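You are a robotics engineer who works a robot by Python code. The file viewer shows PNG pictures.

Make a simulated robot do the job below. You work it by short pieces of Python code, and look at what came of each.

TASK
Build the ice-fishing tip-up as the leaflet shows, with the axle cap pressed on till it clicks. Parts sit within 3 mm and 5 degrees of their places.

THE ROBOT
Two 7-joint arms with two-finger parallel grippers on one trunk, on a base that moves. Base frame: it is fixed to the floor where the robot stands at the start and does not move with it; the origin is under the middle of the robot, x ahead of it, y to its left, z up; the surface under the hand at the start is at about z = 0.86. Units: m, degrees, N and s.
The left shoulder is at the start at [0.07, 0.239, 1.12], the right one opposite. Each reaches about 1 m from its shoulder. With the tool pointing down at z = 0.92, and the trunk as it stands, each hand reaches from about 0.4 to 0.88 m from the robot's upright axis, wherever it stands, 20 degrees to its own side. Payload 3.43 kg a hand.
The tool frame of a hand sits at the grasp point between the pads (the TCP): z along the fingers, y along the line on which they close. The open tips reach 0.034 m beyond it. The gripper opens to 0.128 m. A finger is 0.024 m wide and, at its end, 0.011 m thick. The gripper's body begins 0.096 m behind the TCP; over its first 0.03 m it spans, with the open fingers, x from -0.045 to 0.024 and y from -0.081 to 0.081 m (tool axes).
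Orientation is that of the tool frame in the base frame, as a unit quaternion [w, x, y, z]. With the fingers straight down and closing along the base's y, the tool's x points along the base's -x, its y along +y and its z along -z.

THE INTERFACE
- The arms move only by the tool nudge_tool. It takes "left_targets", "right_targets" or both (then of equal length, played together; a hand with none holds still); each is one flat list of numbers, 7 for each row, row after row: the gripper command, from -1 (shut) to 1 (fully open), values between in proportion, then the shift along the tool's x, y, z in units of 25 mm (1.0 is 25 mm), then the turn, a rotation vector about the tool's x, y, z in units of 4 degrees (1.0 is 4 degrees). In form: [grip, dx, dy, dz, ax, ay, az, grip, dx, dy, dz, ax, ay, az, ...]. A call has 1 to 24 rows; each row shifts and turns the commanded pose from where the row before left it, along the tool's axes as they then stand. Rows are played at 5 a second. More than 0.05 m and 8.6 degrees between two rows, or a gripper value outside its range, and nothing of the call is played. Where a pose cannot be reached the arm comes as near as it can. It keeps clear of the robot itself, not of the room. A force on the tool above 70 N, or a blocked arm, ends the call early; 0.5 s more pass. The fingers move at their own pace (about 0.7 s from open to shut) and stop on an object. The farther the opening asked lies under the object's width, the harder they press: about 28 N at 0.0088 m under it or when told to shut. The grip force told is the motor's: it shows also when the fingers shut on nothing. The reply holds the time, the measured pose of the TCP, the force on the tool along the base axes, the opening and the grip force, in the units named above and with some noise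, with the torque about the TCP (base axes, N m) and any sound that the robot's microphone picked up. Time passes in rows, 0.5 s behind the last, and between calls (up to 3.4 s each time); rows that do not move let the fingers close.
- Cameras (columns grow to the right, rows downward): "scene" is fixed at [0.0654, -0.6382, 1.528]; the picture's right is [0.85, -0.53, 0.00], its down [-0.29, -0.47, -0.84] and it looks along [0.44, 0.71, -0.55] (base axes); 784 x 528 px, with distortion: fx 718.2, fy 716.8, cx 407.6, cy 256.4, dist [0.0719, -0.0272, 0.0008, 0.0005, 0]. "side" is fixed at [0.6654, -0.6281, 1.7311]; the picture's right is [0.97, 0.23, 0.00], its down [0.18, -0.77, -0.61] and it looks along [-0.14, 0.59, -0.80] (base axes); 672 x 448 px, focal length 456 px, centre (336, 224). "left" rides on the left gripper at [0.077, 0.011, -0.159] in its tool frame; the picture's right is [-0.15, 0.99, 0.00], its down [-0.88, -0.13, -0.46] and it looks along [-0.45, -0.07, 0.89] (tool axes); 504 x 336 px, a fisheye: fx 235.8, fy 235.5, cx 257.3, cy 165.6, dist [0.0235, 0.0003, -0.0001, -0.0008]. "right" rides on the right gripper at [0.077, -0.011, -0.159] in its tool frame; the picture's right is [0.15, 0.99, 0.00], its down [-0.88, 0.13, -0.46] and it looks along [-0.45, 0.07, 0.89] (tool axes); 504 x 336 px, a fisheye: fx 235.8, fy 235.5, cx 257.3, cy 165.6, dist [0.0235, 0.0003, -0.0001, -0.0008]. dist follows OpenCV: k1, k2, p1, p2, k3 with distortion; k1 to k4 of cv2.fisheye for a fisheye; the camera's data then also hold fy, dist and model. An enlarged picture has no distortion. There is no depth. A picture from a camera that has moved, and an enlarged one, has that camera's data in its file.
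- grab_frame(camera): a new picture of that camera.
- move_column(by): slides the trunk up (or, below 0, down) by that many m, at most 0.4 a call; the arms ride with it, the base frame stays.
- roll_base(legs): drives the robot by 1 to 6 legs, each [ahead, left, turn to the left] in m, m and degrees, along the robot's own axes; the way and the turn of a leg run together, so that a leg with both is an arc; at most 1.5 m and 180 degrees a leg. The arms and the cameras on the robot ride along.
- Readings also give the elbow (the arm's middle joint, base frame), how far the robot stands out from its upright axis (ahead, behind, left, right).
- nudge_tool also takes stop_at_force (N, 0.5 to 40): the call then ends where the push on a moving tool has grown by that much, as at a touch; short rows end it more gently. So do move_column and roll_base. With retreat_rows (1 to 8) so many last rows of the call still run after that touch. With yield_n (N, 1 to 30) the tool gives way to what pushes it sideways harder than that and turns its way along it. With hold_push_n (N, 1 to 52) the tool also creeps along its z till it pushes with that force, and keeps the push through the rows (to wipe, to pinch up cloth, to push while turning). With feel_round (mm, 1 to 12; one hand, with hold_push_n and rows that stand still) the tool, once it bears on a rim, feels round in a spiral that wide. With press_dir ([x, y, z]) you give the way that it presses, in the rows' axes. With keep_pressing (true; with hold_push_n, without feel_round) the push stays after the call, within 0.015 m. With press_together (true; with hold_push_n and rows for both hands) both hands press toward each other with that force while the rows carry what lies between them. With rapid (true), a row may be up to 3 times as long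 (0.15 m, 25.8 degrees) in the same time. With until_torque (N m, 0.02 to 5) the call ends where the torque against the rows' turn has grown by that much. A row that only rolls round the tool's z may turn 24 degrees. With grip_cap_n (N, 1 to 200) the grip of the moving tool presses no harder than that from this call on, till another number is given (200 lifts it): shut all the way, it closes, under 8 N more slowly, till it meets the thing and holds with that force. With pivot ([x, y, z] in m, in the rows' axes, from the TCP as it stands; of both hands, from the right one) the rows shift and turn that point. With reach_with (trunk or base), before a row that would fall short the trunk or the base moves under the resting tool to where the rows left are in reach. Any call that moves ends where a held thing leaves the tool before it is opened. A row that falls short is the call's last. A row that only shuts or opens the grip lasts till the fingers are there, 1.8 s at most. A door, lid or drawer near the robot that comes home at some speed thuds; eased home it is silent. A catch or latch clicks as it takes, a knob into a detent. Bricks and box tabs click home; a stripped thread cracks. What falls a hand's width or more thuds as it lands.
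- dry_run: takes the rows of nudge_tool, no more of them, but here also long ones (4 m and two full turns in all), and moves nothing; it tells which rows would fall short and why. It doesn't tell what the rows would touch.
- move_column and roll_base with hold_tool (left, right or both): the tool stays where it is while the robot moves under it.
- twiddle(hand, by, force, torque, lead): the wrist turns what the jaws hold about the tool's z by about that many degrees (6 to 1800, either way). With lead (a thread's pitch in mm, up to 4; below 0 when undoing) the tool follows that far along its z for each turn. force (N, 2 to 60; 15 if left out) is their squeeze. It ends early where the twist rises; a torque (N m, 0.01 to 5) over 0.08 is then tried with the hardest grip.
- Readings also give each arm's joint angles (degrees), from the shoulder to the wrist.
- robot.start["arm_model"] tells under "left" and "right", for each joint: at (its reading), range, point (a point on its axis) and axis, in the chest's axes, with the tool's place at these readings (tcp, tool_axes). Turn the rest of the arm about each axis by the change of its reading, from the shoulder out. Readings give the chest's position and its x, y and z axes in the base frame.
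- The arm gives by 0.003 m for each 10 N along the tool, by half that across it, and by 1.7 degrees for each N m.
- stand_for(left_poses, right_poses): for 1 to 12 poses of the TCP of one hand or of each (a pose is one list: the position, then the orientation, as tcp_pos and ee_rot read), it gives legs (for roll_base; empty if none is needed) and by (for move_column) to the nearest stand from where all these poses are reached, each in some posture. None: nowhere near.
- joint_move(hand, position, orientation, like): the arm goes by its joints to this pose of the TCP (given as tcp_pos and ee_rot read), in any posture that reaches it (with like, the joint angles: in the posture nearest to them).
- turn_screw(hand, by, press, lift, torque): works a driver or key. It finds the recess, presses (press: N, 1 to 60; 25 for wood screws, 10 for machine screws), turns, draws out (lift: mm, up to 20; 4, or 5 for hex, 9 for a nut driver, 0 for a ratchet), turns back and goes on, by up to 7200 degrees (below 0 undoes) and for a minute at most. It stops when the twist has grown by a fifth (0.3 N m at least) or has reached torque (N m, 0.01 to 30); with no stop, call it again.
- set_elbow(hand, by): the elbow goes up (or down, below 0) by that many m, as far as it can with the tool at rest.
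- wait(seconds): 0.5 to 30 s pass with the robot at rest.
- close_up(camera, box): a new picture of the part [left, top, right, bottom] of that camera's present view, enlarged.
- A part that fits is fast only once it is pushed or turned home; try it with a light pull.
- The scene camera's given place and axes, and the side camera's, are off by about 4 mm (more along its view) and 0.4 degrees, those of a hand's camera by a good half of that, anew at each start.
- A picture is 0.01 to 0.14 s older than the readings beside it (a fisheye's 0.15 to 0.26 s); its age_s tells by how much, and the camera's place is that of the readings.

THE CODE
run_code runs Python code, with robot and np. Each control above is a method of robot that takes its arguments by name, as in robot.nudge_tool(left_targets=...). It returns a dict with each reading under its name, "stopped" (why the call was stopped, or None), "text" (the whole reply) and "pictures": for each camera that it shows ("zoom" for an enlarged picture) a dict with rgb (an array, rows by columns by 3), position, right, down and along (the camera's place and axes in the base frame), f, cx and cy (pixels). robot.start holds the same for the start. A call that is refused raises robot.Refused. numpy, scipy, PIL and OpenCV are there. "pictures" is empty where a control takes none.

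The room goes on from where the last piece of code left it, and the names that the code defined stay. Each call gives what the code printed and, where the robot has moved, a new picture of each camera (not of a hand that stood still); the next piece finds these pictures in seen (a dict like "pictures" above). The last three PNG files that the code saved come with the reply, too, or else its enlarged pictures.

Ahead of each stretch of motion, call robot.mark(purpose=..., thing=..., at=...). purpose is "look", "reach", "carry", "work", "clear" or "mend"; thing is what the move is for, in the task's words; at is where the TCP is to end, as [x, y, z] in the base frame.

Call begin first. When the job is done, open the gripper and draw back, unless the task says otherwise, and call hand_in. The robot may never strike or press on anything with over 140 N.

Request:
begin()

```text
The code runs in /workdir/runs/start0.
t: 0.0
left_tcp_pos: [0.6378, 0.1871, 1.1631]
left_ee_rot: [-0.001, 0.0, 1.0, 0.0]
left_ft_force: [0.1, 0.3, 0.3]
left_torque: [-0.02, 0.03, -0.02]
left_width: 0.1279
left_grip_force: 0.0
left_joint angles: [108.7, 29.0, -75.7, 79.9, -76.9, 115.2, -124.1]
left_elbow: [0.4384, 0.42, 1.2506]
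right_tcp_pos: [0.427, -0.3005, 1.1553]
right_ee_rot: [-0.001, 0.0, 1.0, 0.0]
right_ft_force: [0.3, -0.1, -0.1]
right_torque: [0.03, 0.04, 0.0]
right_width: 0.128
right_grip_force: 0.0
right_joint angles: [113.4, 56.0, -70.8, 119.3, -57.2, 115.1, -106.9]
right_elbow: [0.307, -0.5774, 1.2357]
trunk travel left (down, up): [-0.6, 0.34]
robot x, y, heading: [-0.0003, 0.0027, -0.1]
stands out: [0.694, 0.299, 0.501, 0.656]
chest position: [0.0044, -0.0013, 1.1193]
chest axes: [[1.0, 0.0, -0.004], [0.0, 1.0, 0.0006], [0.004, -0.0006, 1.0]]
at 0 s; pictures: scene, right, left, side
```

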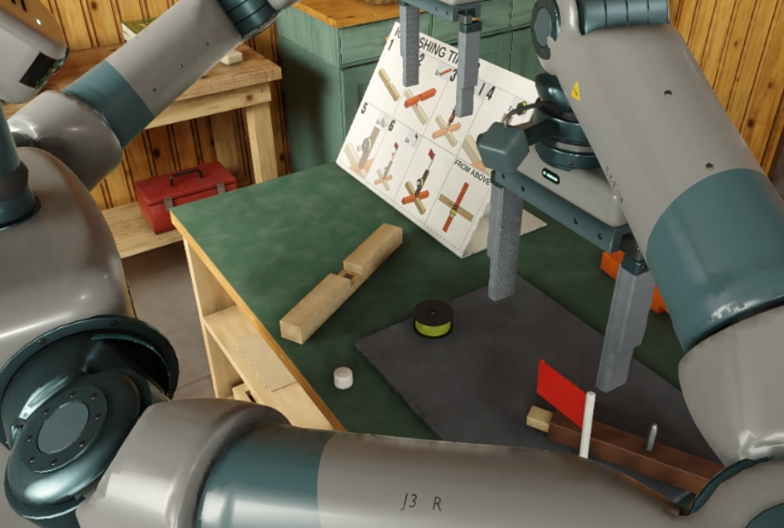

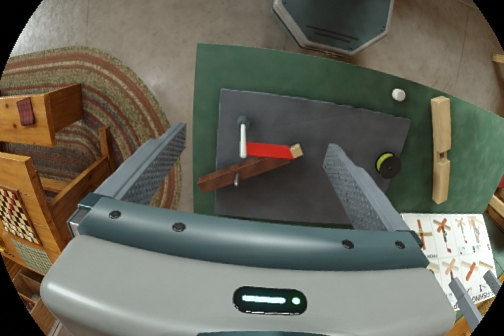

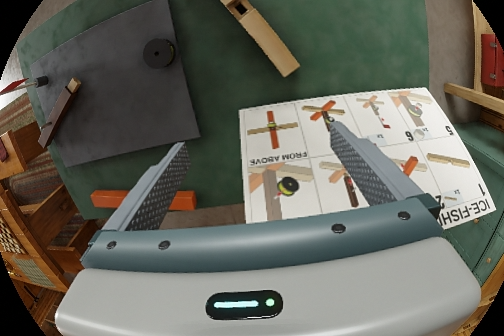

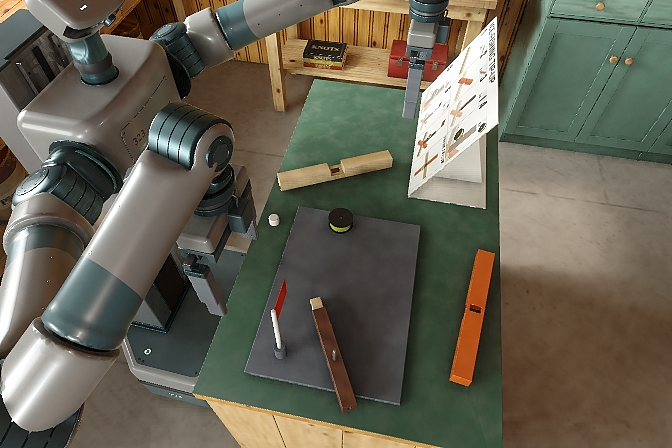

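```python
from PIL import Image
import cv2, os
def save(p,name): Image.fromarray(p['rgb']).save(name)
print(robot.start.keys())
for k,v in robot.start['pictures'].items(): print(k,{a:b for a,b in v.items() if a!='rgb'})
r=robot.close_up(camera='scene',box=[330,10,550,270]); save(r['pictures']['zoom'],'a.png'); print(r['pictures']['zoom']['rgb'].shape, r['text'])
r=robot.close_up(camera='left',box=[235,80,500,240]); Image.fromarray(r['pictures']['zoom']['rgb'][::-1,::-1]).save('b.png')
r=robot.close_up(camera='side',box=[395,10,515,210]); save(r['pictures']['zoom'],'c.png')
```

```text
dict_keys(['stopped', 'text', 't', 'left_tcp_pos', 'left_ee_rot', 'left_ft_force', 'left_torque', 'left_width', 'left_grip_force', 'left_joint angles', 'left_elbow', 'right_tcp_pos', 'right_ee_rot', 'right_ft_force', 'right_torque', 'right_width', 'right_grip_force', 'right_joint angles', 'right_elbow', 'trunk travel left (down, up)', 'robot x, y, heading', 'stands out', 'chest position', 'chest axes', 'pictures', 'arm_model'])
scene {'position': array([ 0.0654, -0.6382,  1.528 ]), 'right': array([ 0.8497, -0.5273,  0.    ]), 'down': array([-0.2897, -0.4668, -0.8356]), 'along': array([ 0.4406,  0.71  , -0.5494]), 'f': 718.2, 'cx': 407.6, 'cy': 256.4, 'fy': 716.8, 'dist': array([ 0.0719, -0.0272,  0.0008,  0.0005,  0.    ]), 'model': 'radial', 'age_s': 0.022}
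right {'position': array([ 0.3507, -0.3132,  1.3158]), 'right': array([-1.462e-01,  9.892e-01,  7.000e-04]), 'down': array([0.8813, 0.1299, 0.4543]), 'along': array([ 0.4494,  0.067 , -0.8908]), 'f': 235.8, 'cx': 257.3, 'cy': 165.6, 'fy': 235.5, 'dist': array([ 0.0235,  0.0003, -0.0001, -0.0008]), 'model': 'fisheye', 'age_s': 0.245}
left {'position': array([0.5611, 0.1998, 1.3235]), 'right': array([ 1.462e-01,  9.892e-01, -4.000e-04]), 'down': array([ 0.8816, -0.1301,  0.4535]), 'along': array([ 0.4487, -0.0666, -0.8912]), 'f': 235.8, 'cx': 257.3, 'cy': 165.6, 'fy': 235.5, 'dist': array([ 0.0235,  0.0003, -0.0001, -0.0008]), 'model': 'fisheye', 'age_s': 0.216}
side {'position': array([ 0.6654, -0.6281,  1.7311]), 'right': array([0.9729, 0.2314, 0.    ]), 'down': array([ 0.1841, -0.7742, -0.6055]), 'along': array([-0.1401,  0.5891, -0.7958]), 'f': 455.5, 'cx': 336.0, 'cy': 224.0, 'age_s': 0.047}
(527, 784, 3) 2.04 times; it has an f, cx and cy of its own
at 0 s; pictures: a.png, b.png, c.png
```

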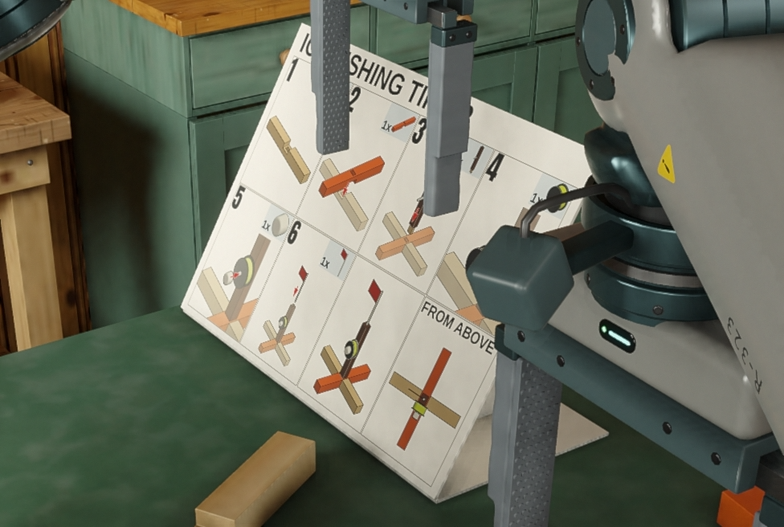

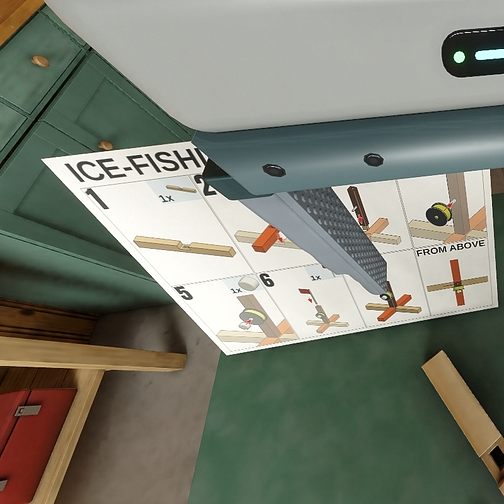

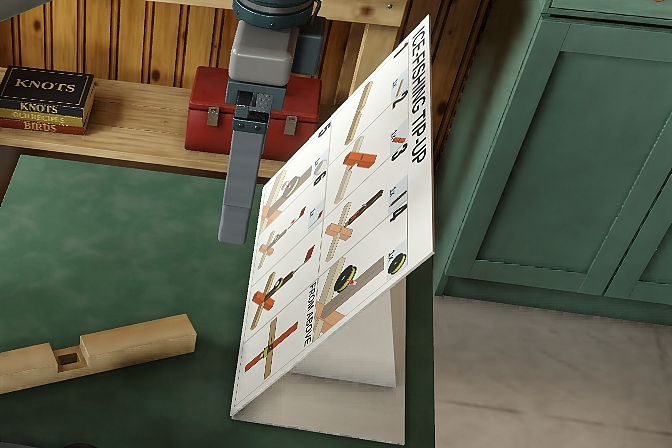

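```python
def zoom(cam,box,name=None,rot=0):
    r=robot.close_up(camera=cam,box=[int(b) for b in box]); p=r['pictures']['zoom']
    if name: Image.fromarray(np.rot90(p['rgb'],rot).copy()).save(name)
    return p
z1=zoom('scene',[335,95,465,185],'a.png')
z2=zoom('scene',[335,150,465,240],'b.png')
z3=zoom('scene',[385,170,515,260],'c.png')
```

```text
at 0 s; pictures: a.png, b.png, c.png
```

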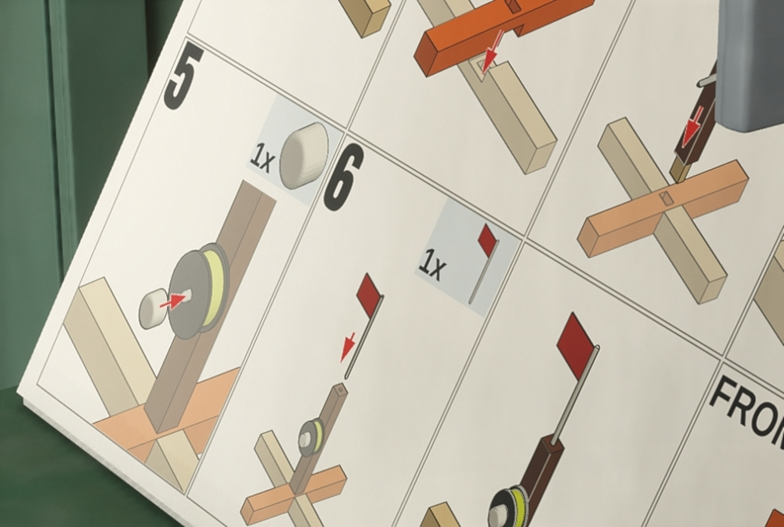

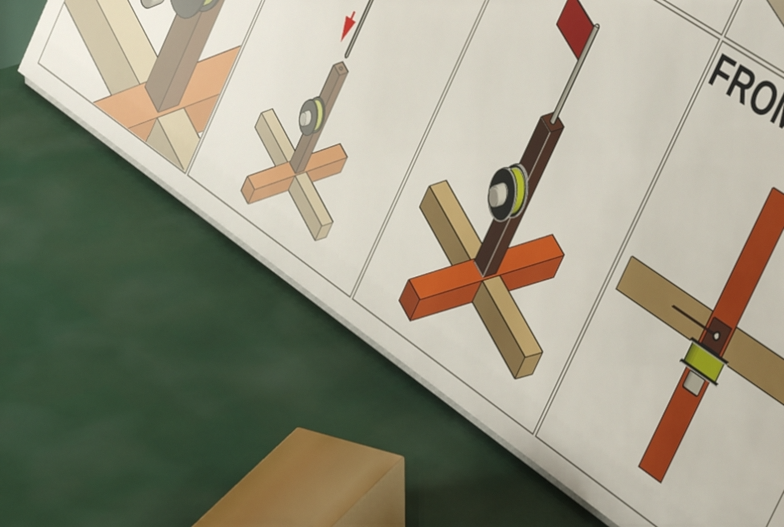

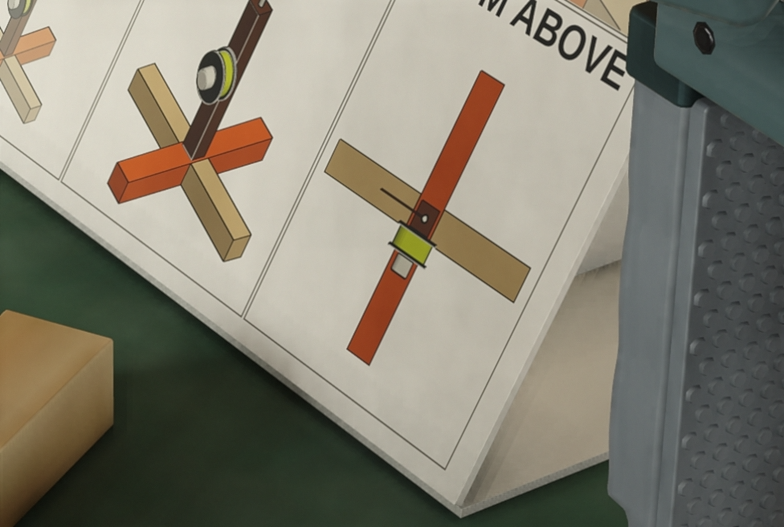

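```python
z1=zoom('left',[238,95,322,160],'a.png',2)
z2=zoom('left',[240,150,330,225],'b.png',2)
z3=zoom('left',[350,85,440,145],'c.png',2)
```

```text
at 0 s; pictures: a.png, b.png, c.png
```

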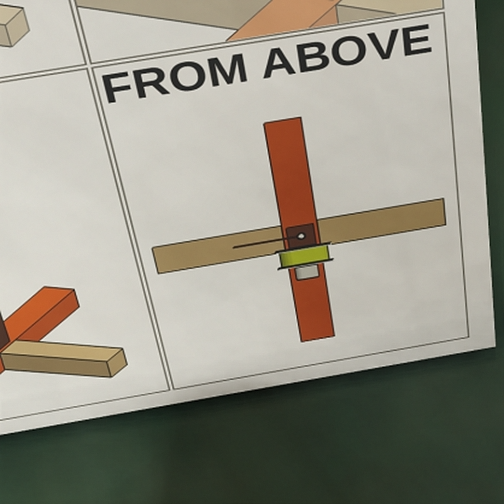

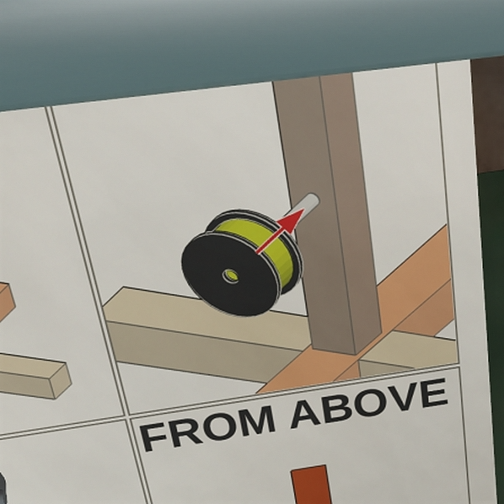

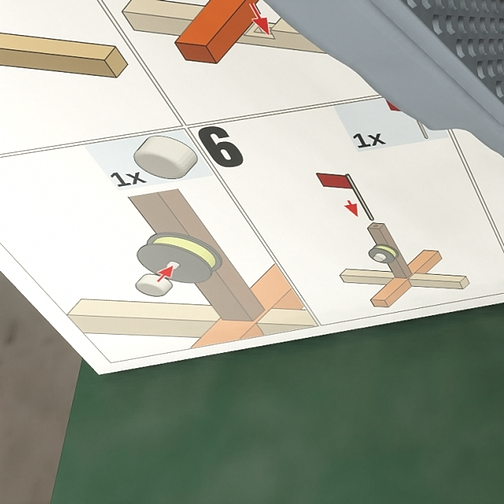

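```python
s1=zoom('side',[265,130,405,220],'a.png')
s2=zoom('side',[235,270,400,420],'b.png')
s3=zoom('side',[400,240,560,400],'c.png')
```

```text
at 0 s; pictures: a.png, b.png, c.png
```

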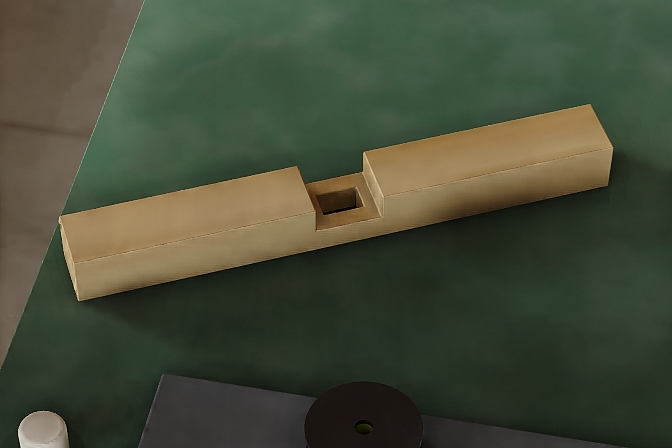

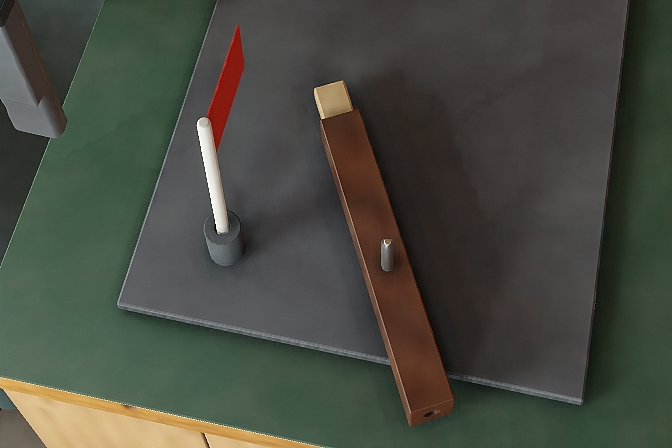

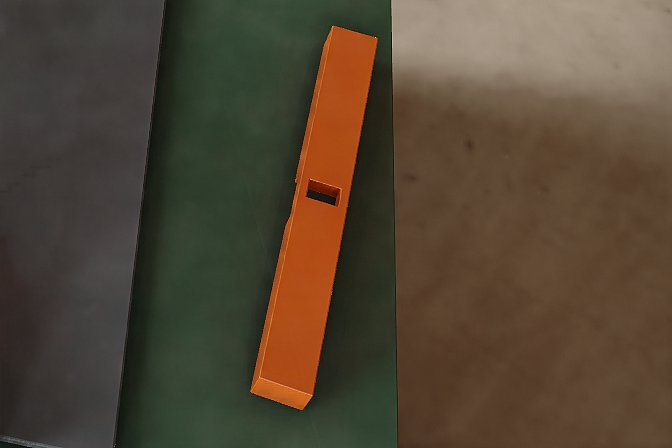

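```python
c1=zoom('scene',[265,210,425,355],'a.png')
c2=zoom('scene',[510,345,740,500],'b.png')
c3=zoom('scene',[320,290,470,400],'c.png')
```

```text
at 0 s; pictures: a.png, b.png, c.png
```

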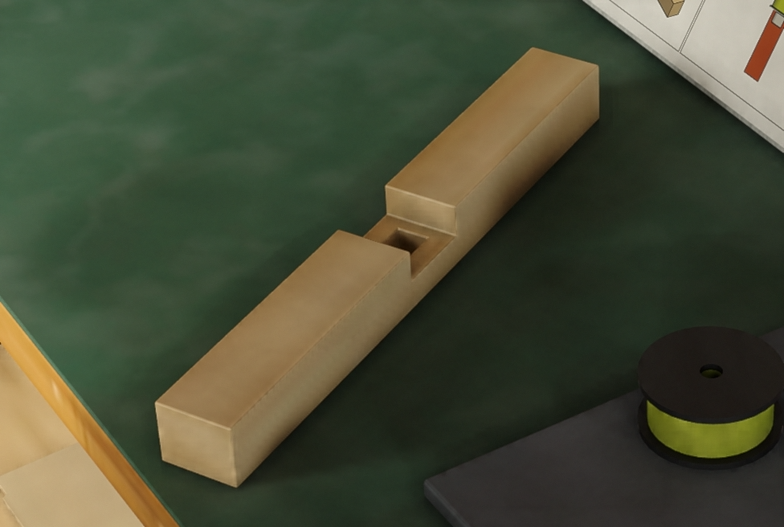

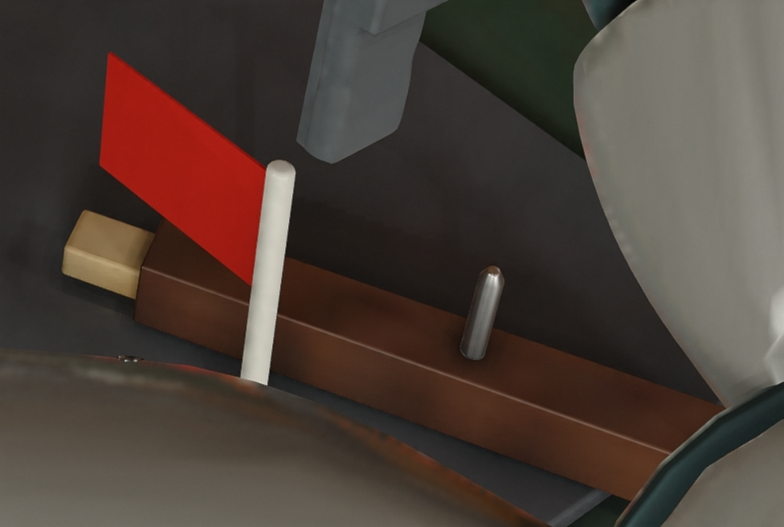

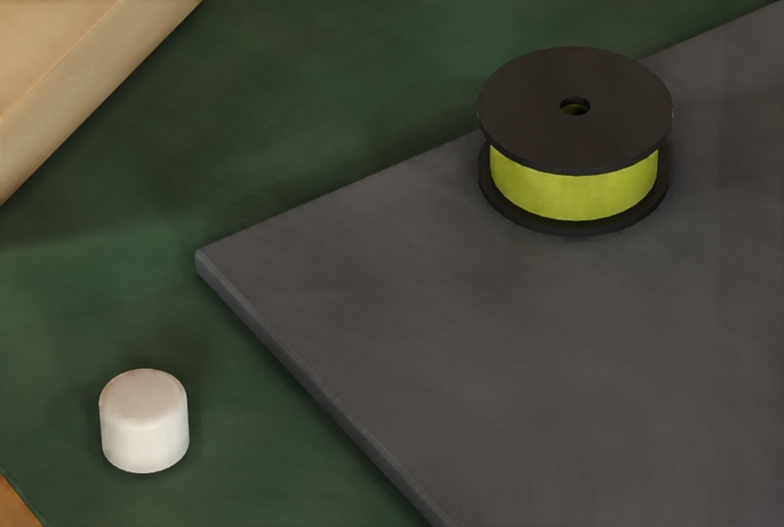

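```python
r1=zoom('right',[190,105,310,200],'a.png')
r2=zoom('right',[365,80,470,210],'b.png')
l1=zoom('left',[80,175,210,225],'c.png')
```

```text
at 0 s; pictures: a.png, b.png, c.png
```

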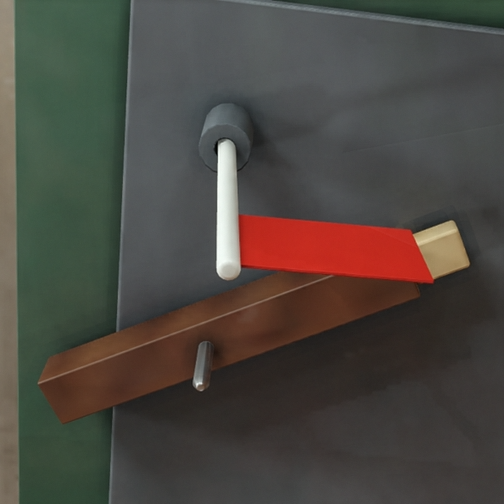

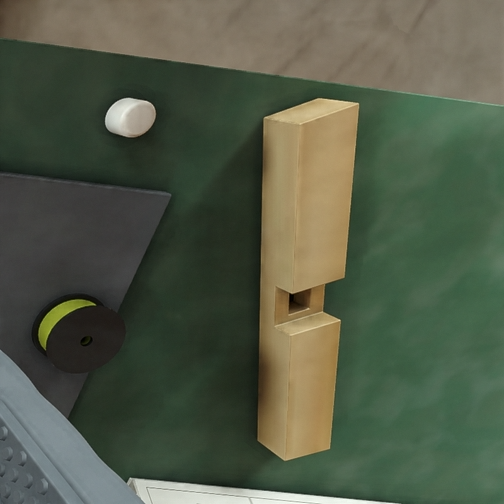

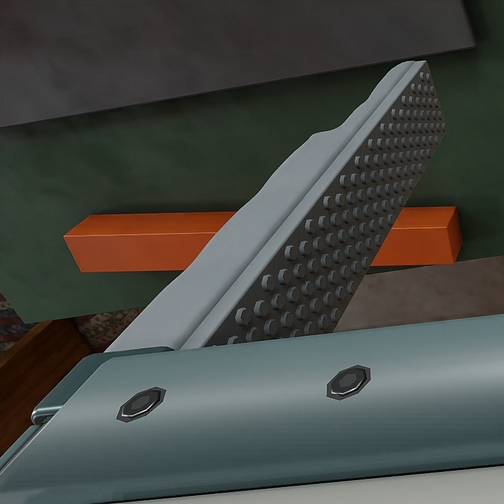

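```python
from scipy.spatial.transform import Rotation as Rot
np.set_printoptions(precision=4,suppress=True,linewidth=150)
def ray(p,u,v):
    fy=p.get('fy',p['f'])
    x=(u-p['cx'])/p['f']; y=(v-p['cy'])/fy
    m=p.get('model')
    if m=='fisheye':
        x,y=cv2.fisheye.undistortPoints(np.array([[[x,y]]],float),np.eye(3),np.array(p['dist'],float))[0,0]
    elif m=='radial':
        x,y=cv2.undistortPoints(np.array([[[x,y]]],float),np.eye(3),np.array(p['dist'],float))[0,0]
    d=np.array(p['along'])+x*np.array(p['right'])+y*np.array(p['down'])
    return np.array(p['position'],float),d/np.linalg.norm(d)
def onz(p,u,v,z):
    o,d=ray(p,u,v); return o+d*(z-o[2])/d[2]
def tri(*obs):
    A=np.zeros((3,3));b=np.zeros(3);R=[]
    for p,u,v in obs:
        o,d=ray(p,u,v);M=np.eye(3)-np.outer(d,d);A+=M;b+=M@o;R.append((o,M))
    X=np.linalg.solve(A,b)
    return X,np.array([np.linalg.norm(M@(X-o))*1000 for o,M in R]).round(1)
def proj(p,X):
    X=np.atleast_2d(X)-np.array(p['position']);c=np.c_[X@p['right'],X@p['down'],X@p['along']]
    m=p.get('model');K=np.array([[p['f'],0,p['cx']],[0,p.get('fy',p['f']),p['cy']],[0,0,1.]])
    if m=='fisheye': return cv2.fisheye.projectPoints(c[None].astype(float),np.zeros(3),np.zeros(3),K,np.array(p['dist'],float))[0][0]
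    if m=='radial': return cv2.projectPoints(c,np.zeros(3),np.zeros(3),K,np.array(p['dist'],float))[0][:,0]
    return np.c_[c[:,0]/c[:,2]*K[0,0]+K[0,2],c[:,1]/c[:,2]*K[1,1]+K[1,2]]
print({a:b for a,b in s1.items() if a!='rgb'})
print('pale top corners')
print(tri((s1,60,216),(c1,156,403),(r2,359,103)))
print(tri((s1,74,263),(c1,232,429),(r2,300,123)))
print(tri((s1,591,104),(c1,533,47),(r2,331,449)))
print(tri((s1,613,148),(c1,599,65),(r2,285,460)))
print('notch')
print(tri((s1,297,167),(c1,339,230),(r2,345,278)))
print(tri((s1,315,211),(c1,410,252),(r2,293,289)))
print(tri((s1,363,152),(c1,386,186),(r2,340,320)))
print(tri((s1,383,196),(c1,455,207),(r2,290,333)))
print('bottom')
print(tri((s1,79,300),(c1,237,488),(r2,264,118)))
print(tri((s1,608,185),(c1,599,118),(r2,258,441)))
print('spool',tri((s1,364,427),(c3,575,105),(r2,86,340)))
print('cap',tri((s1,42,425),(c3,143,396),(r2,136,117)))
print('flag top',tri((s2,204,123),(c2,281,168),(r1,229,270)))
print('flag corner',tri((s2,238,25),(c2,109,53),(r1,433,283)))
print('axle top',tri((s2,387,242),(c2,492,271),(r1,200,386)))
print('tenon',tri((s2,343,81),(c2,85,210),(r1,469,266)))
print('tenon',tri((s2,315,88),(c2,66,248),(r1,453,224)))
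```

```text
{'position': array([ 0.6654, -0.6281,  1.7311]), 'right': array([0.9729, 0.2314, 0.    ]), 'down': array([ 0.1841, -0.7742, -0.6055]), 'along': array([-0.1401,  0.5891, -0.7958]), 'f': 2186.5, 'cx': 340.8, 'cy': 459.2, 'age_s': 0.047}
pale top corners
(array([0.3342, 0.1221, 0.8928]), array([5.6, 9.7, 4.2]))
(array([0.3518, 0.0905, 0.8941]), array([5.6, 9.7, 4.2]))
(array([0.5927, 0.2729, 0.8935]), array([ 7.5, 12.3,  4.9]))
(array([0.6097, 0.2412, 0.8939]), array([ 7.5, 12.6,  5.2]))
notch
(array([0.447 , 0.1872, 0.8936]), array([ 6.9, 11. ,  4.4]))
(array([0.4634, 0.1568, 0.8932]), array([ 6.2, 11. ,  5. ]))
(array([0.4792, 0.2057, 0.8938]), array([ 6.4, 11.4,  5.1]))
(array([0.4964, 0.1761, 0.8931]), array([ 6.2, 11.5,  5.3]))
bottom
(array([0.3519, 0.0908, 0.865 ]), array([5.6, 9.8, 4.3]))
(array([0.6099, 0.241 , 0.8656]), array([ 7.4, 12.4,  5.2]))
spool (array([0.5224, 0.0163, 0.9003]), array([ 6.6, 11.1,  4.5]))
cap (array([ 0.3649, -0.0088,  0.8833]), array([4.6, 9.6, 5.1]))
flag top (array([ 0.4805, -0.31  ,  1.0376]), array([6.8, 8.2, 1.8]))
flag corner (array([ 0.4782, -0.2413,  1.0298]), array([6.2, 8.5, 2.5]))
axle top (array([ 0.587 , -0.3151,  0.9407]), array([7.8, 9.8, 2.7]))
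tenon (array([ 0.5266, -0.1935,  0.8964]), array([7.4, 9.9, 2.6]))
tenon (array([ 0.5082, -0.2046,  0.8963]), array([ 6.8, 10.1,  4.4]))
at 0 s; pictures: none, as the robot has not moved
```

```python
import pprint
pprint.pprint(robot.start['arm_model'],width=170)
s4=zoom('side',[310,150,370,190],'a.png')
s5=zoom('side',[450,290,510,330],'b.png')
s6=zoom('side',[290,285,350,325],'c.png')
print(s4['f'],s5['f'])
```

```text
{'left': {'at': [108.67, 29.03, -75.7, 79.87, -76.86, 115.22, -124.14],
          'axis': [[0.0, -1.0, 0.0006],
                   [-0.3239, 0.0006, 0.9461],
                   [-0.8272, -0.4854, -0.2829],
                   [0.4273, -0.2165, -0.8778],
                   [-0.5047, 0.7485, -0.4302],
                   [0.8277, 0.5612, 0.0054],
                   [-0.0071, 0.0008, 1.0]],
          'point': [[0.0655, 0.164, 0.0005],
                    [0.0655, 0.2402, 0.0005],
                    [0.1718, 0.3025, 0.0368],
                    [0.4318, 0.4205, 0.1343],
                    [0.5107, 0.3603, 0.1875],
                    [0.6262, 0.189, 0.286],
                    [0.6266, 0.1889, 0.231]],
          'range': [[-66.0, 170.0], [-23.0, 147.0], [-147.0, 147.0], [2.0, 144.0], [-164.0, 164.0], [-115.0, 115.0], [-172.0, 172.0]],
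          'slides': [False, False, False, False, False, False, False],
          'tcp': [0.6279, 0.1888, 0.05],
          'tool_axes': [[-1.0, 0.0001, -0.0071], [0.0001, 1.0, -0.0008], [0.0071, -0.0008, -1.0]]},
 'right': {'at': [113.35, 55.96, -70.79, 119.27, -57.18, 115.14, -106.88],
           'axis': [[0.0, -1.0, 0.0006],
                    [0.4, -0.0006, -0.9165],
                    [0.5131, -0.8285, 0.2245],
                    [-0.6276, -0.1837, 0.7565],
                    [0.2599, 0.8665, 0.4261],
                    [-0.9569, 0.2904, -0.0069],
                    [0.007, -0.0006, -1.0]],
           'point': [[0.0655, -0.1626, 0.0007],
                     [0.0655, -0.2387, 0.0008],
                     [0.1315, -0.3452, 0.0296],
                     [0.3045, -0.5764, 0.117],
                     [0.3564, -0.4982, 0.1791],
                     [0.4159, -0.2998, 0.2766],
                     [0.4163, -0.2999, 0.2216]],
           'range': [[-66.0, 170.0], [-23.0, 147.0], [-147.0, 147.0], [2.0, 144.0], [-164.0, 164.0], [-115.0, 115.0], [-172.0, 172.0]],
           'slides': [False, False, False, False, False, False, False],
           'tcp': [0.4175, -0.3, 0.0406],
           'tool_axes': [[-1.0, 0.0001, -0.007], [0.0001, 1.0, -0.0006], [0.007, -0.0006, -1.0]]}}
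5101.8 5101.8
at 0 s; pictures: a.png, b.png, c.png
```

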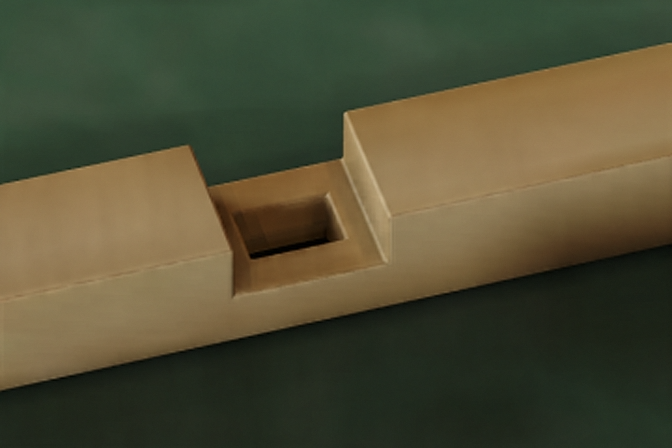

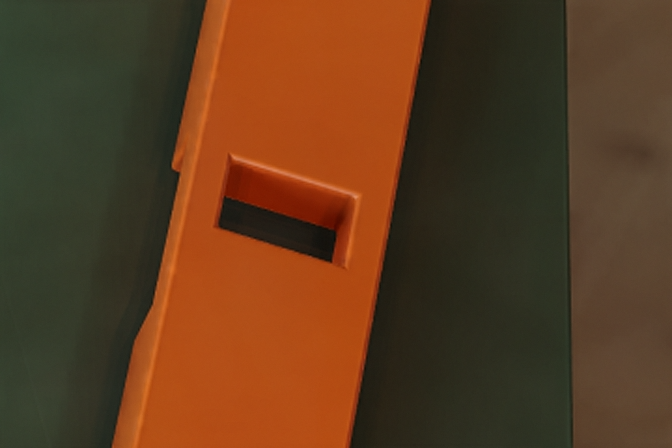

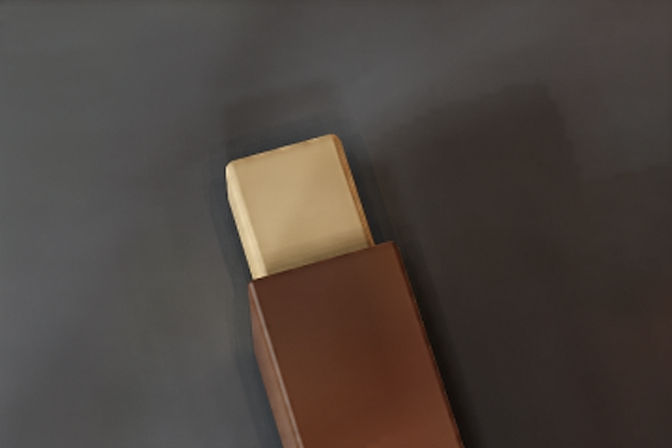

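```python
l2=zoom('left',[210,0,310,85],'a.png')
l3=zoom('left',[120,10,210,145],'b.png')
l4=zoom('left',[0,55,95,165],'c.png')
```

```text
at 0 s; pictures: a.png, b.png, c.png
```

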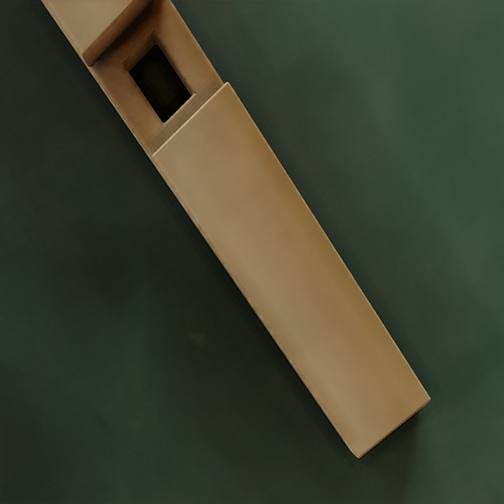

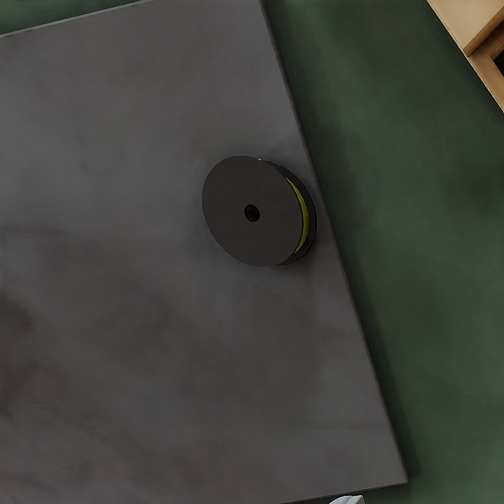

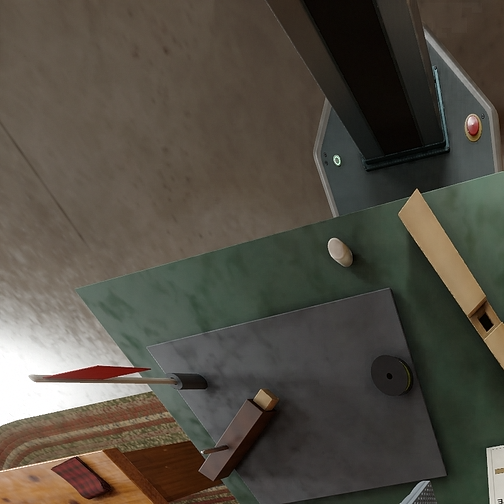

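```python
s7=zoom('side',[260,180,440,250],'a.png')
r3=zoom('right',[205,75,420,225],'b.png')
c4=zoom('scene',[440,215,680,330],'c.png')
```

```text
at 0 s; pictures: a.png, b.png, c.png
```

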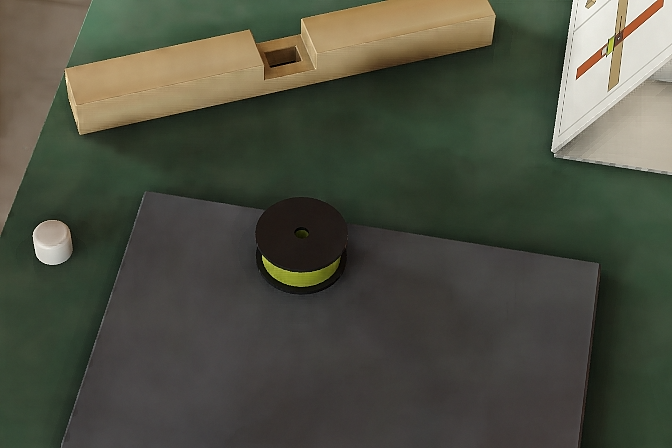

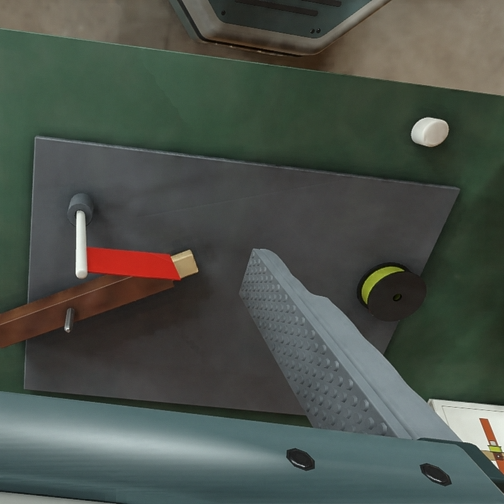

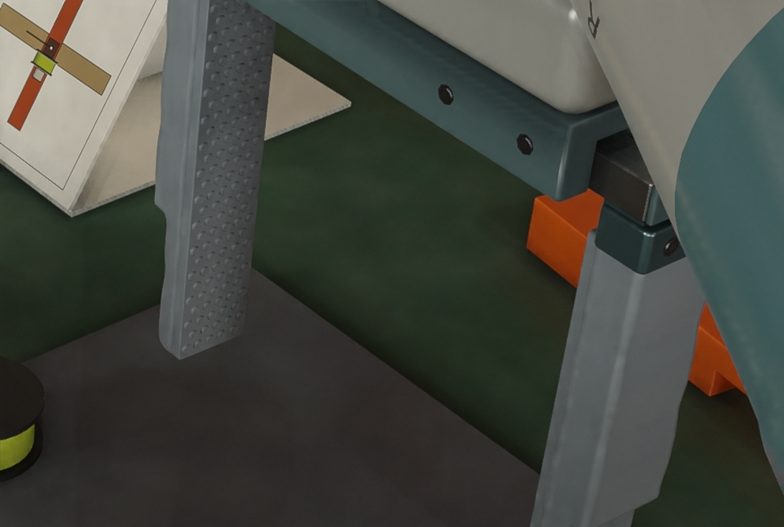

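```python
from scipy.optimize import least_squares
cam_of={}
for n in ['s1','s2','s3','s4','s5','s6','s7']: cam_of[n]='side'
for n in ['c1','c2','c3','c4']: cam_of[n]='scene'
for n in ['r1','r2','r3']: cam_of[n]='right'
for n in ['l1','l2','l3','l4']: cam_of[n]='left'
OBS={
'P1':[('s1',60,216),('c1',156,403),('r2',359,103),('l4',416,189)],
'P2':[('s1',74,263),('c1',232,429),('r2',300,123),('l4',399,215)],
'P3':[('s1',591,104),('c1',533,47),('r2',331,449),('l2',430,400)],
'P4':[('s1',613,148),('c1',599,65),('r2',285,460),('l2',358,459)],
'N1':[('s1',297,167),('c1',339,230),('r2',345,278)],
'N2':[('s1',315,211),('c1',410,252),('r2',293,289),('l2',82,55)],
'N3':[('s1',363,152),('c1',386,186),('r2',340,320),('l2',228,82)],
'N4':[('s1',383,196),('c1',455,207),('r2',290,333),('l2',153,155)],
'B2':[('s1',79,300),('c1',237,488),('r2',264,118)],
'B4':[('s1',608,185),('c1',599,118),('r2',258,441)],
'spool':[('s1',364,427),('c3',575,105),('r2',86,340),('l3',252,213)],
'cap':[('s7',52,233),('c3',143,396),('r2',136,117)],
'flagtop':[('s2',204,123),('c2',281,168),('r1',229,270)],
'flagc':[('s2',238,25),('c2',109,53),('r1',433,283)],
'axle':[('s2',387,242),('c2',492,271),('r1',200,386)],
'T1':[('s2',343,81),('c2',85,210),('r1',469,266)],
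'M1':[('s7',145,192),('c3',196,252),('r2',171,194),('l4',390,288)],
'M2':[('s7',599,263),('l3',407,482)],
'M3':[('s2',118,303),('r3',35,136),('l4',147,346)],
'M4':[('s2',582,399),('r3',24,388)],
'O1':[('s3',332,26),('l1',447,228),('c4',536,196)],
'O2':[('s3',377,37),('l1',456,263)],
'O3':[('s3',260,378),('l1',64,236)],
'O4':[('s3',312,395),('l1',80,272)],
'L1':[('s7',552,152),('c4',69,208),('r2',130,479)],
}
cams=['side','scene','right','left']
def adj(p,d):
    q=dict(p);R=Rot.from_rotvec(d[3:]).as_matrix()
    q['position']=np.array(p['position'])+d[:3]
    for k in ['right','down','along']: q[k]=R@np.array(p[k])
    return q
names=list(OBS)
X0=np.array([tri(*[(globals()[n],u,v) for n,u,v in OBS[k]])[0] for k in names])
def res(x,verbose=False):
    D={c:x[6*i:6*i+6] for i,c in enumerate(cams)};X=x[24:].reshape(-1,3);r=[]
    for k,Xk in zip(names,X):
        e=[]
        for n,u,v in OBS[k]:
            e+=list((proj(adj(globals()[n],D[cam_of[n]]),Xk)[0]-[u,v])/1.2)
        if verbose: print(k,Xk,np.round(e,1))
        r+=e
    for c in cams:
        s=1 if c in('side','scene') else .55
        r+=list(D[c][:3]/(0.003*s))+list(D[c][3:]/np.radians(.3*s))
    Z=dict(zip(names,X[:,2]))
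    for grp in (['P1','P2','P3','P4','N1','N2','N3','N4','O1','O2','O3','O4'],['M1','M2','M3','M4'],['B2','B4']):
        m=np.mean([Z[g] for g in grp]); r+=[(Z[g]-m)/0.0004 for g in grp]
    return np.array(r)
sol=least_squares(res,np.r_[np.zeros(24),X0.ravel()],loss='soft_l1',x_scale=0.01)
res(sol.x,True)
D0={c:sol.x[6*i:6*i+6] for i,c in enumerate(cams)}
for c in cams: print(c,D0[c][:3]*1000,np.degrees(D0[c][3:]))
PT=dict(zip(names,sol.x[24:].reshape(-1,3)))
for a,b in [('P1','P2'),('P3','P4'),('P1','P3'),('N1','N3'),('N2','N4'),('O1','O2'),('O3','O4'),('O1','O3'),('M1','M2'),('M1','M3')]: print(a,b,np.linalg.norm(PT[a]-PT[b]))
```

```text
P1 [0.3342 0.1224 0.8884] [-0.4  0.3  0.3 -0.4 -0.  -0.3  0.7 -0.1]
P2 [0.352  0.092  0.8884] [ 0.2  0.3 -0.4 -0.   0.1  0.6 -0.6 -0.2]
P3 [0.5936 0.2722 0.8885] [-0.4 -0.1 -0.1 -0.2 -1.1 -0.6  0.3  0.2]
P4 [0.6113 0.2414 0.8885] [ 0.3 -0.3  0.1  0.2 -0.5  0.3  0.  -0.4]
N1 [0.4475 0.1878 0.8885] [ 0.1 -0.8  0.1 -0.1 -0.7 -0.8]
N2 [0.4649 0.1572 0.8885] [-0.   0.3 -0.5  0.3 -0.4  3.2  0.1 -0.1]
N3 [0.4799 0.2067 0.8884] [ 0.5 -0.1 -0.3 -0.1  0.5 -0.5 -0.4  0.2]
N4 [0.4973 0.1764 0.8884] [-0.4  0.4 -0.6  0.   0.9  1.  -0.2  0.5]
B2 [0.3517 0.0923 0.8589] [ 0.2  0.5  0.  -0.5  0.1 -0.8]
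B4 [0.6114 0.242  0.859 ] [ 0.2  0.1 -0.1 -0.4 -0.4 -1. ]
spool [0.5236 0.0174 0.8938] [-0.5 -0.1  0.2  0.2  0.3  0.5  0.2 -0.1]
cap [ 0.3652 -0.0064  0.8757] [-0.6  0.2  0.1  0.3  1.9  1.5]
flagtop [ 0.4816 -0.3107  1.0312] [ 0.2 -0.2 -0.5  0.1 -0.5  0.3]
flagc [ 0.4795 -0.2412  1.0231] [ 0.5  0.4  0.1 -0.5 -0.  -0.9]
axle [ 0.5887 -0.3161  0.9326] [-0.1 -0.5  0.4  0.2  0.3 -0.1]
T1 [ 0.5281 -0.1926  0.8871] [ 0.4 -0.3  0.2 -0.2 -0.2 -0.7]
M1 [0.4112 0.0481 0.8664] [ 0.2 -0.5  0.1  0.1  0.  -0.2 -0.3 -0.2]
M2 [0.7094 0.0575 0.8666] [ 0.   0.8  0.6 -0.3]
M3 [ 0.424  -0.37    0.8664] [-0.5 -0.3 -0.   0.6 -0.3  0.5]
M4 [ 0.7224 -0.3605  0.8665] [-0.3  0.2  0.4  0.7]
O1 [0.8433 0.0049 0.8885] [ 0.8 -0.3 -0.2 -0.5 -0.   0.2]
O2 [0.8778 0.0025 0.8884] [ 0.  -0.4 -0.3  0.1]
O3 [ 0.8092 -0.2929  0.8883] [-0.1 -0.4 -0.4  0.5]
O4 [ 0.8432 -0.2971  0.8886] [-0.2  0.5  0.6 -0.1]
L1 [0.6671 0.1467 0.8642] [-0.1 -0.2  0.6  0.9  3.2  0.3]
side [-1.1587  1.9881 -0.1849] [ 0.094  -0.049   0.0003]
scene [-0.0499 -4.2192  1.8463] [-0.4673  0.4694 -0.4759]
right [-0.7929  0.9262 -0.1759] [0.0308 0.0916 0.0501]
left [ 1.376  -0.6066 -0.2476] [-0.0928 -0.0298  0.1233]
P1 P2 0.03514319009391401
P3 P4 0.03550246748832839
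P1 P3 0.2995793150860156
N1 N3 0.03754102129088882
N2 N4 0.037643041269039064
O1 O2 0.03459451226976872
O3 O4 0.0342981308676054
O1 O3 0.2997876851102177
M1 M2 0.29833729492105543
M1 M3 0.4182990394170348
at 0 s; pictures: none, as the robot has not moved
```

```python
def AZ(cam,box,name=None,rot=0):
    return adj(zoom(cam,box,name,rot),D0[cam])
for n,c in cam_of.items(): globals()[n+'a']=adj(globals()[n],D0[c])
zt=0.859; zm=0.867
print('pale hole (chamfer outer)'); 
H=[onz(s4a,u,v,zt+.015) for u,v in [(231,212),(330,190),(349,238),(249,260)]];print(np.array(H),np.linalg.norm(np.diff(H+H[:1],axis=0),axis=1),np.mean(H,0))
H=[onz(l2a,u,v,zt+.015) for u,v in [(123,63),(155,33),(196,94),(164,126)]];print(np.array(H),np.linalg.norm(np.diff(H+H[:1],axis=0),axis=1),np.mean(H,0))
H=[onz(l2a,u,v,zt+.014) for u,v in [(129,71),(157,43),(191,94),(164,123)]];print(np.array(H),np.linalg.norm(np.diff(H+H[:1],axis=0),axis=1),np.mean(H,0))
print('orange hole')
H=[onz(s5a,u,v,zt+.030) for u,v in [(229,153),(361,193),(347,268),(214,227)]];print(np.array(H),np.linalg.norm(np.diff(H+H[:1],axis=0),axis=1),np.mean(H,0))
print('pale centre',np.mean([PT[k] for k in ['P1','P2','P3','P4']],0),'orange',np.mean([PT[k] for k in ['O1','O2','O3','O4']],0))
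s8=AZ('side',[310,375,385,425],'a.png')
s9=AZ('side',[250,300,345,365],'b.png')
r4=AZ('right',[190,150,255,200],'c.png')
```

```text
pale hole (chamfer outer)
[[0.4585 0.1827 0.874 ]
 [0.4793 0.195  0.874 ]
 [0.4871 0.181  0.874 ]
 [0.4662 0.1688 0.874 ]] [0.0242 0.0161 0.0242 0.0159] [0.4728 0.1819 0.874 ]
[[0.4662 0.1701 0.874 ]
 [0.4594 0.1832 0.874 ]
 [0.479  0.1949 0.874 ]
 [0.4868 0.1815 0.874 ]] [0.0148 0.0229 0.0155 0.0236] [0.4728 0.1824 0.874 ]
[[0.4686 0.1717 0.873 ]
 [0.462  0.1833 0.873 ]
 [0.4786 0.1931 0.873 ]
 [0.4858 0.1816 0.873 ]] [0.0133 0.0192 0.0135 0.0198] [0.4737 0.1824 0.873 ]
orange hole
[[ 0.8325 -0.1368  0.889 ]
 [ 0.8564 -0.1394  0.889 ]
 [ 0.8546 -0.1552  0.889 ]
 [ 0.8307 -0.1525  0.889 ]] [0.024  0.0159 0.024  0.0158] [ 0.8435 -0.146   0.889 ]
pale centre [0.4728 0.182  0.8885] orange [ 0.8434 -0.1457  0.8884]
at 0 s; pictures: a.png, b.png, c.png
```

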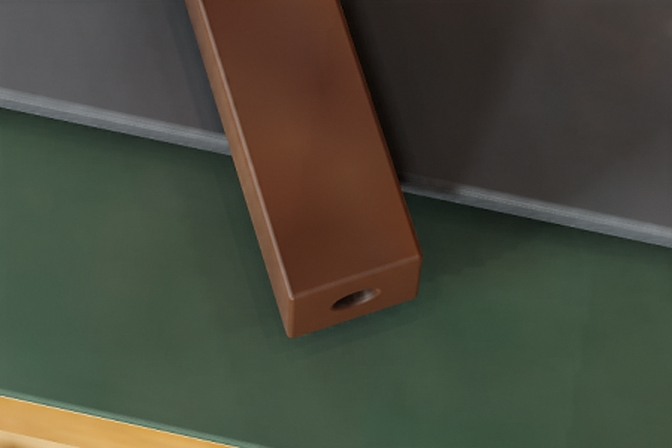

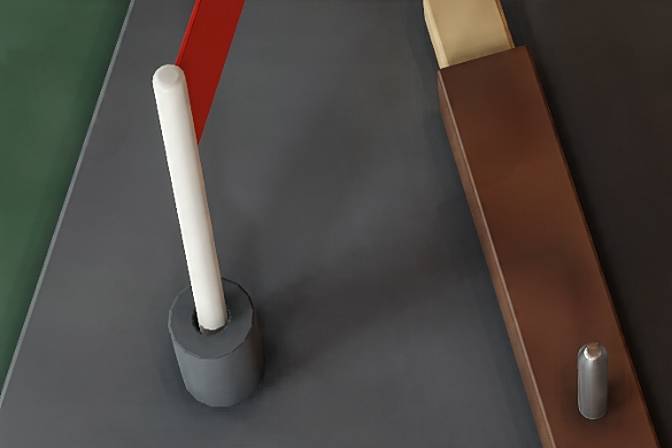

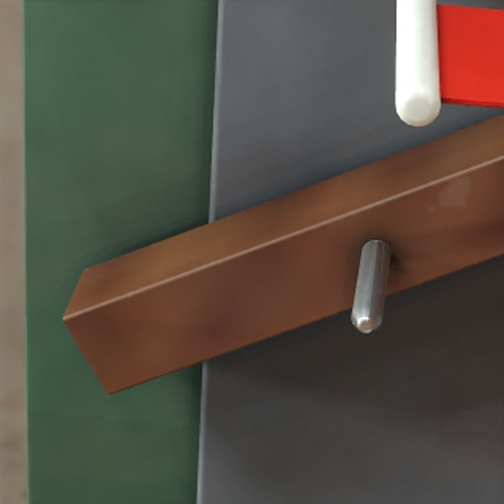

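```python
print('post top-end near top corner',tri((s8,289,297),(r4,63,319)))
print('post top-end far top corner',tri((s8,421,257),(r4,111,394)))
print('post top-end near bottom',tri((s8,290,338),(r4,85,268)))
print('shoulder near top',tri((s6a,249,282),(c2a,141,266)))
print('shoulder far top',tri((s6a,393,240),(c2a,161,217)))
print('axle tip',tri((s9,593,350),(r4,366,324),(c2a,492,270)))
print('axle base',tri((s9,593,408),(r4,376,249),(c2a,473,351)))
print('flag top',tri((s9,168,76),(r4,418,106),(c2a,281,168)))
print('holder top',tri((s9,211,319),(r1a,226,149)))
zp=zm+.026
for n,(u,v) in dict(a=(289,297),b=(421,257)).items(): print(n,onz(s8,u,v,zp))
for n,(u,v) in dict(a=(249,282),b=(393,240)).items(): print(n,onz(s6a,u,v,zp))
print('tenon')
for (u,v) in [(228,163),(337,133),(373,245),(256,278)]: print(onz(s6a,u,v,zm+.0195))
def width(p,u1,v1,u2,v2,X):
    d=(np.array(X)-p['position'])@p['along']; return np.hypot(u1-u2,v1-v2)/p['f']*d
print('axle dia',width(s9,578,380,608,380,PT['axle']),width(r4,356,290,385,294,PT['axle']),width(c2a,467,320,493,326,PT['axle']))
print('rod dia',width(s9,153,82,185,77,PT['flagtop']),width(r4,395,100,440,98,PT['flagtop']),width(c2a,266,172,295,176,PT['flagtop']))
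print('holder dia',width(s9,169,325,254,313,[.48,-.31,.9]))
print('top hole',width(s8,331,305,380,291,[.63,-.4,.88]))
print('spool dia',width(c3a,478,108,673,112,PT['spool']),'hole',width(c3a,559,105,591,106,PT['spool']),width(l3a,245,213,260,213,PT['spool']))
print('cap dia',width(c3a,99,402,188,398,PT['cap']))
c5=AZ('scene',[405,292,465,345],'a.png')
c6=AZ('scene',[325,360,365,395],'b.png')
c7=AZ('scene',[520,395,570,440],'c.png')
```

```text
post top-end near top corner (array([ 0.623 , -0.4   ,  0.8948]), array([0.3, 0.3]))
post top-end far top corner (array([ 0.6468, -0.3861,  0.8937]), array([0.4, 0.4]))
post top-end near bottom (array([ 0.6235, -0.4001,  0.8658]), array([0.1, 0.1]))
shoulder near top (array([ 0.5215, -0.2288,  0.8946]), array([0.2, 0.2]))
shoulder far top (array([ 0.5444, -0.2137,  0.8927]), array([0.1, 0.1]))
axle tip (array([ 0.5891, -0.3158,  0.9325]), array([0.1, 0.2, 0.2]))
axle base (array([ 0.5893, -0.3164,  0.8939]), array([0.4, 0.4, 0.5]))
flag top (array([ 0.4812, -0.3109,  1.0316]), array([0.1, 0.2, 0.3]))
holder top (array([ 0.4819, -0.3189,  0.9011]), array([0.6, 0.6]))
a [ 0.6228 -0.3998  0.893 ]
b [ 0.6466 -0.3862  0.893 ]
a [ 0.5212 -0.2282  0.893 ]
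b [ 0.5445 -0.214   0.893 ]
tenon
[ 0.51   -0.2027  0.8865]
[ 0.5281 -0.192   0.8865]
[ 0.5402 -0.2127  0.8865]
[ 0.5212 -0.224   0.8865]
axle dia 0.007913709109354594 0.007424367099417773 0.008640274485838272
rod dia 0.007921382668165928 0.007968729230099988 0.008300961505668265
holder dia 0.02386568409754928
top hole 0.010172524196612513
spool dia 0.05774329539728369 hole 0.00947845462952786 0.008899154585167502
cap dia 0.024395914196408908
at 0 s; pictures: a.png, b.png, c.png
```

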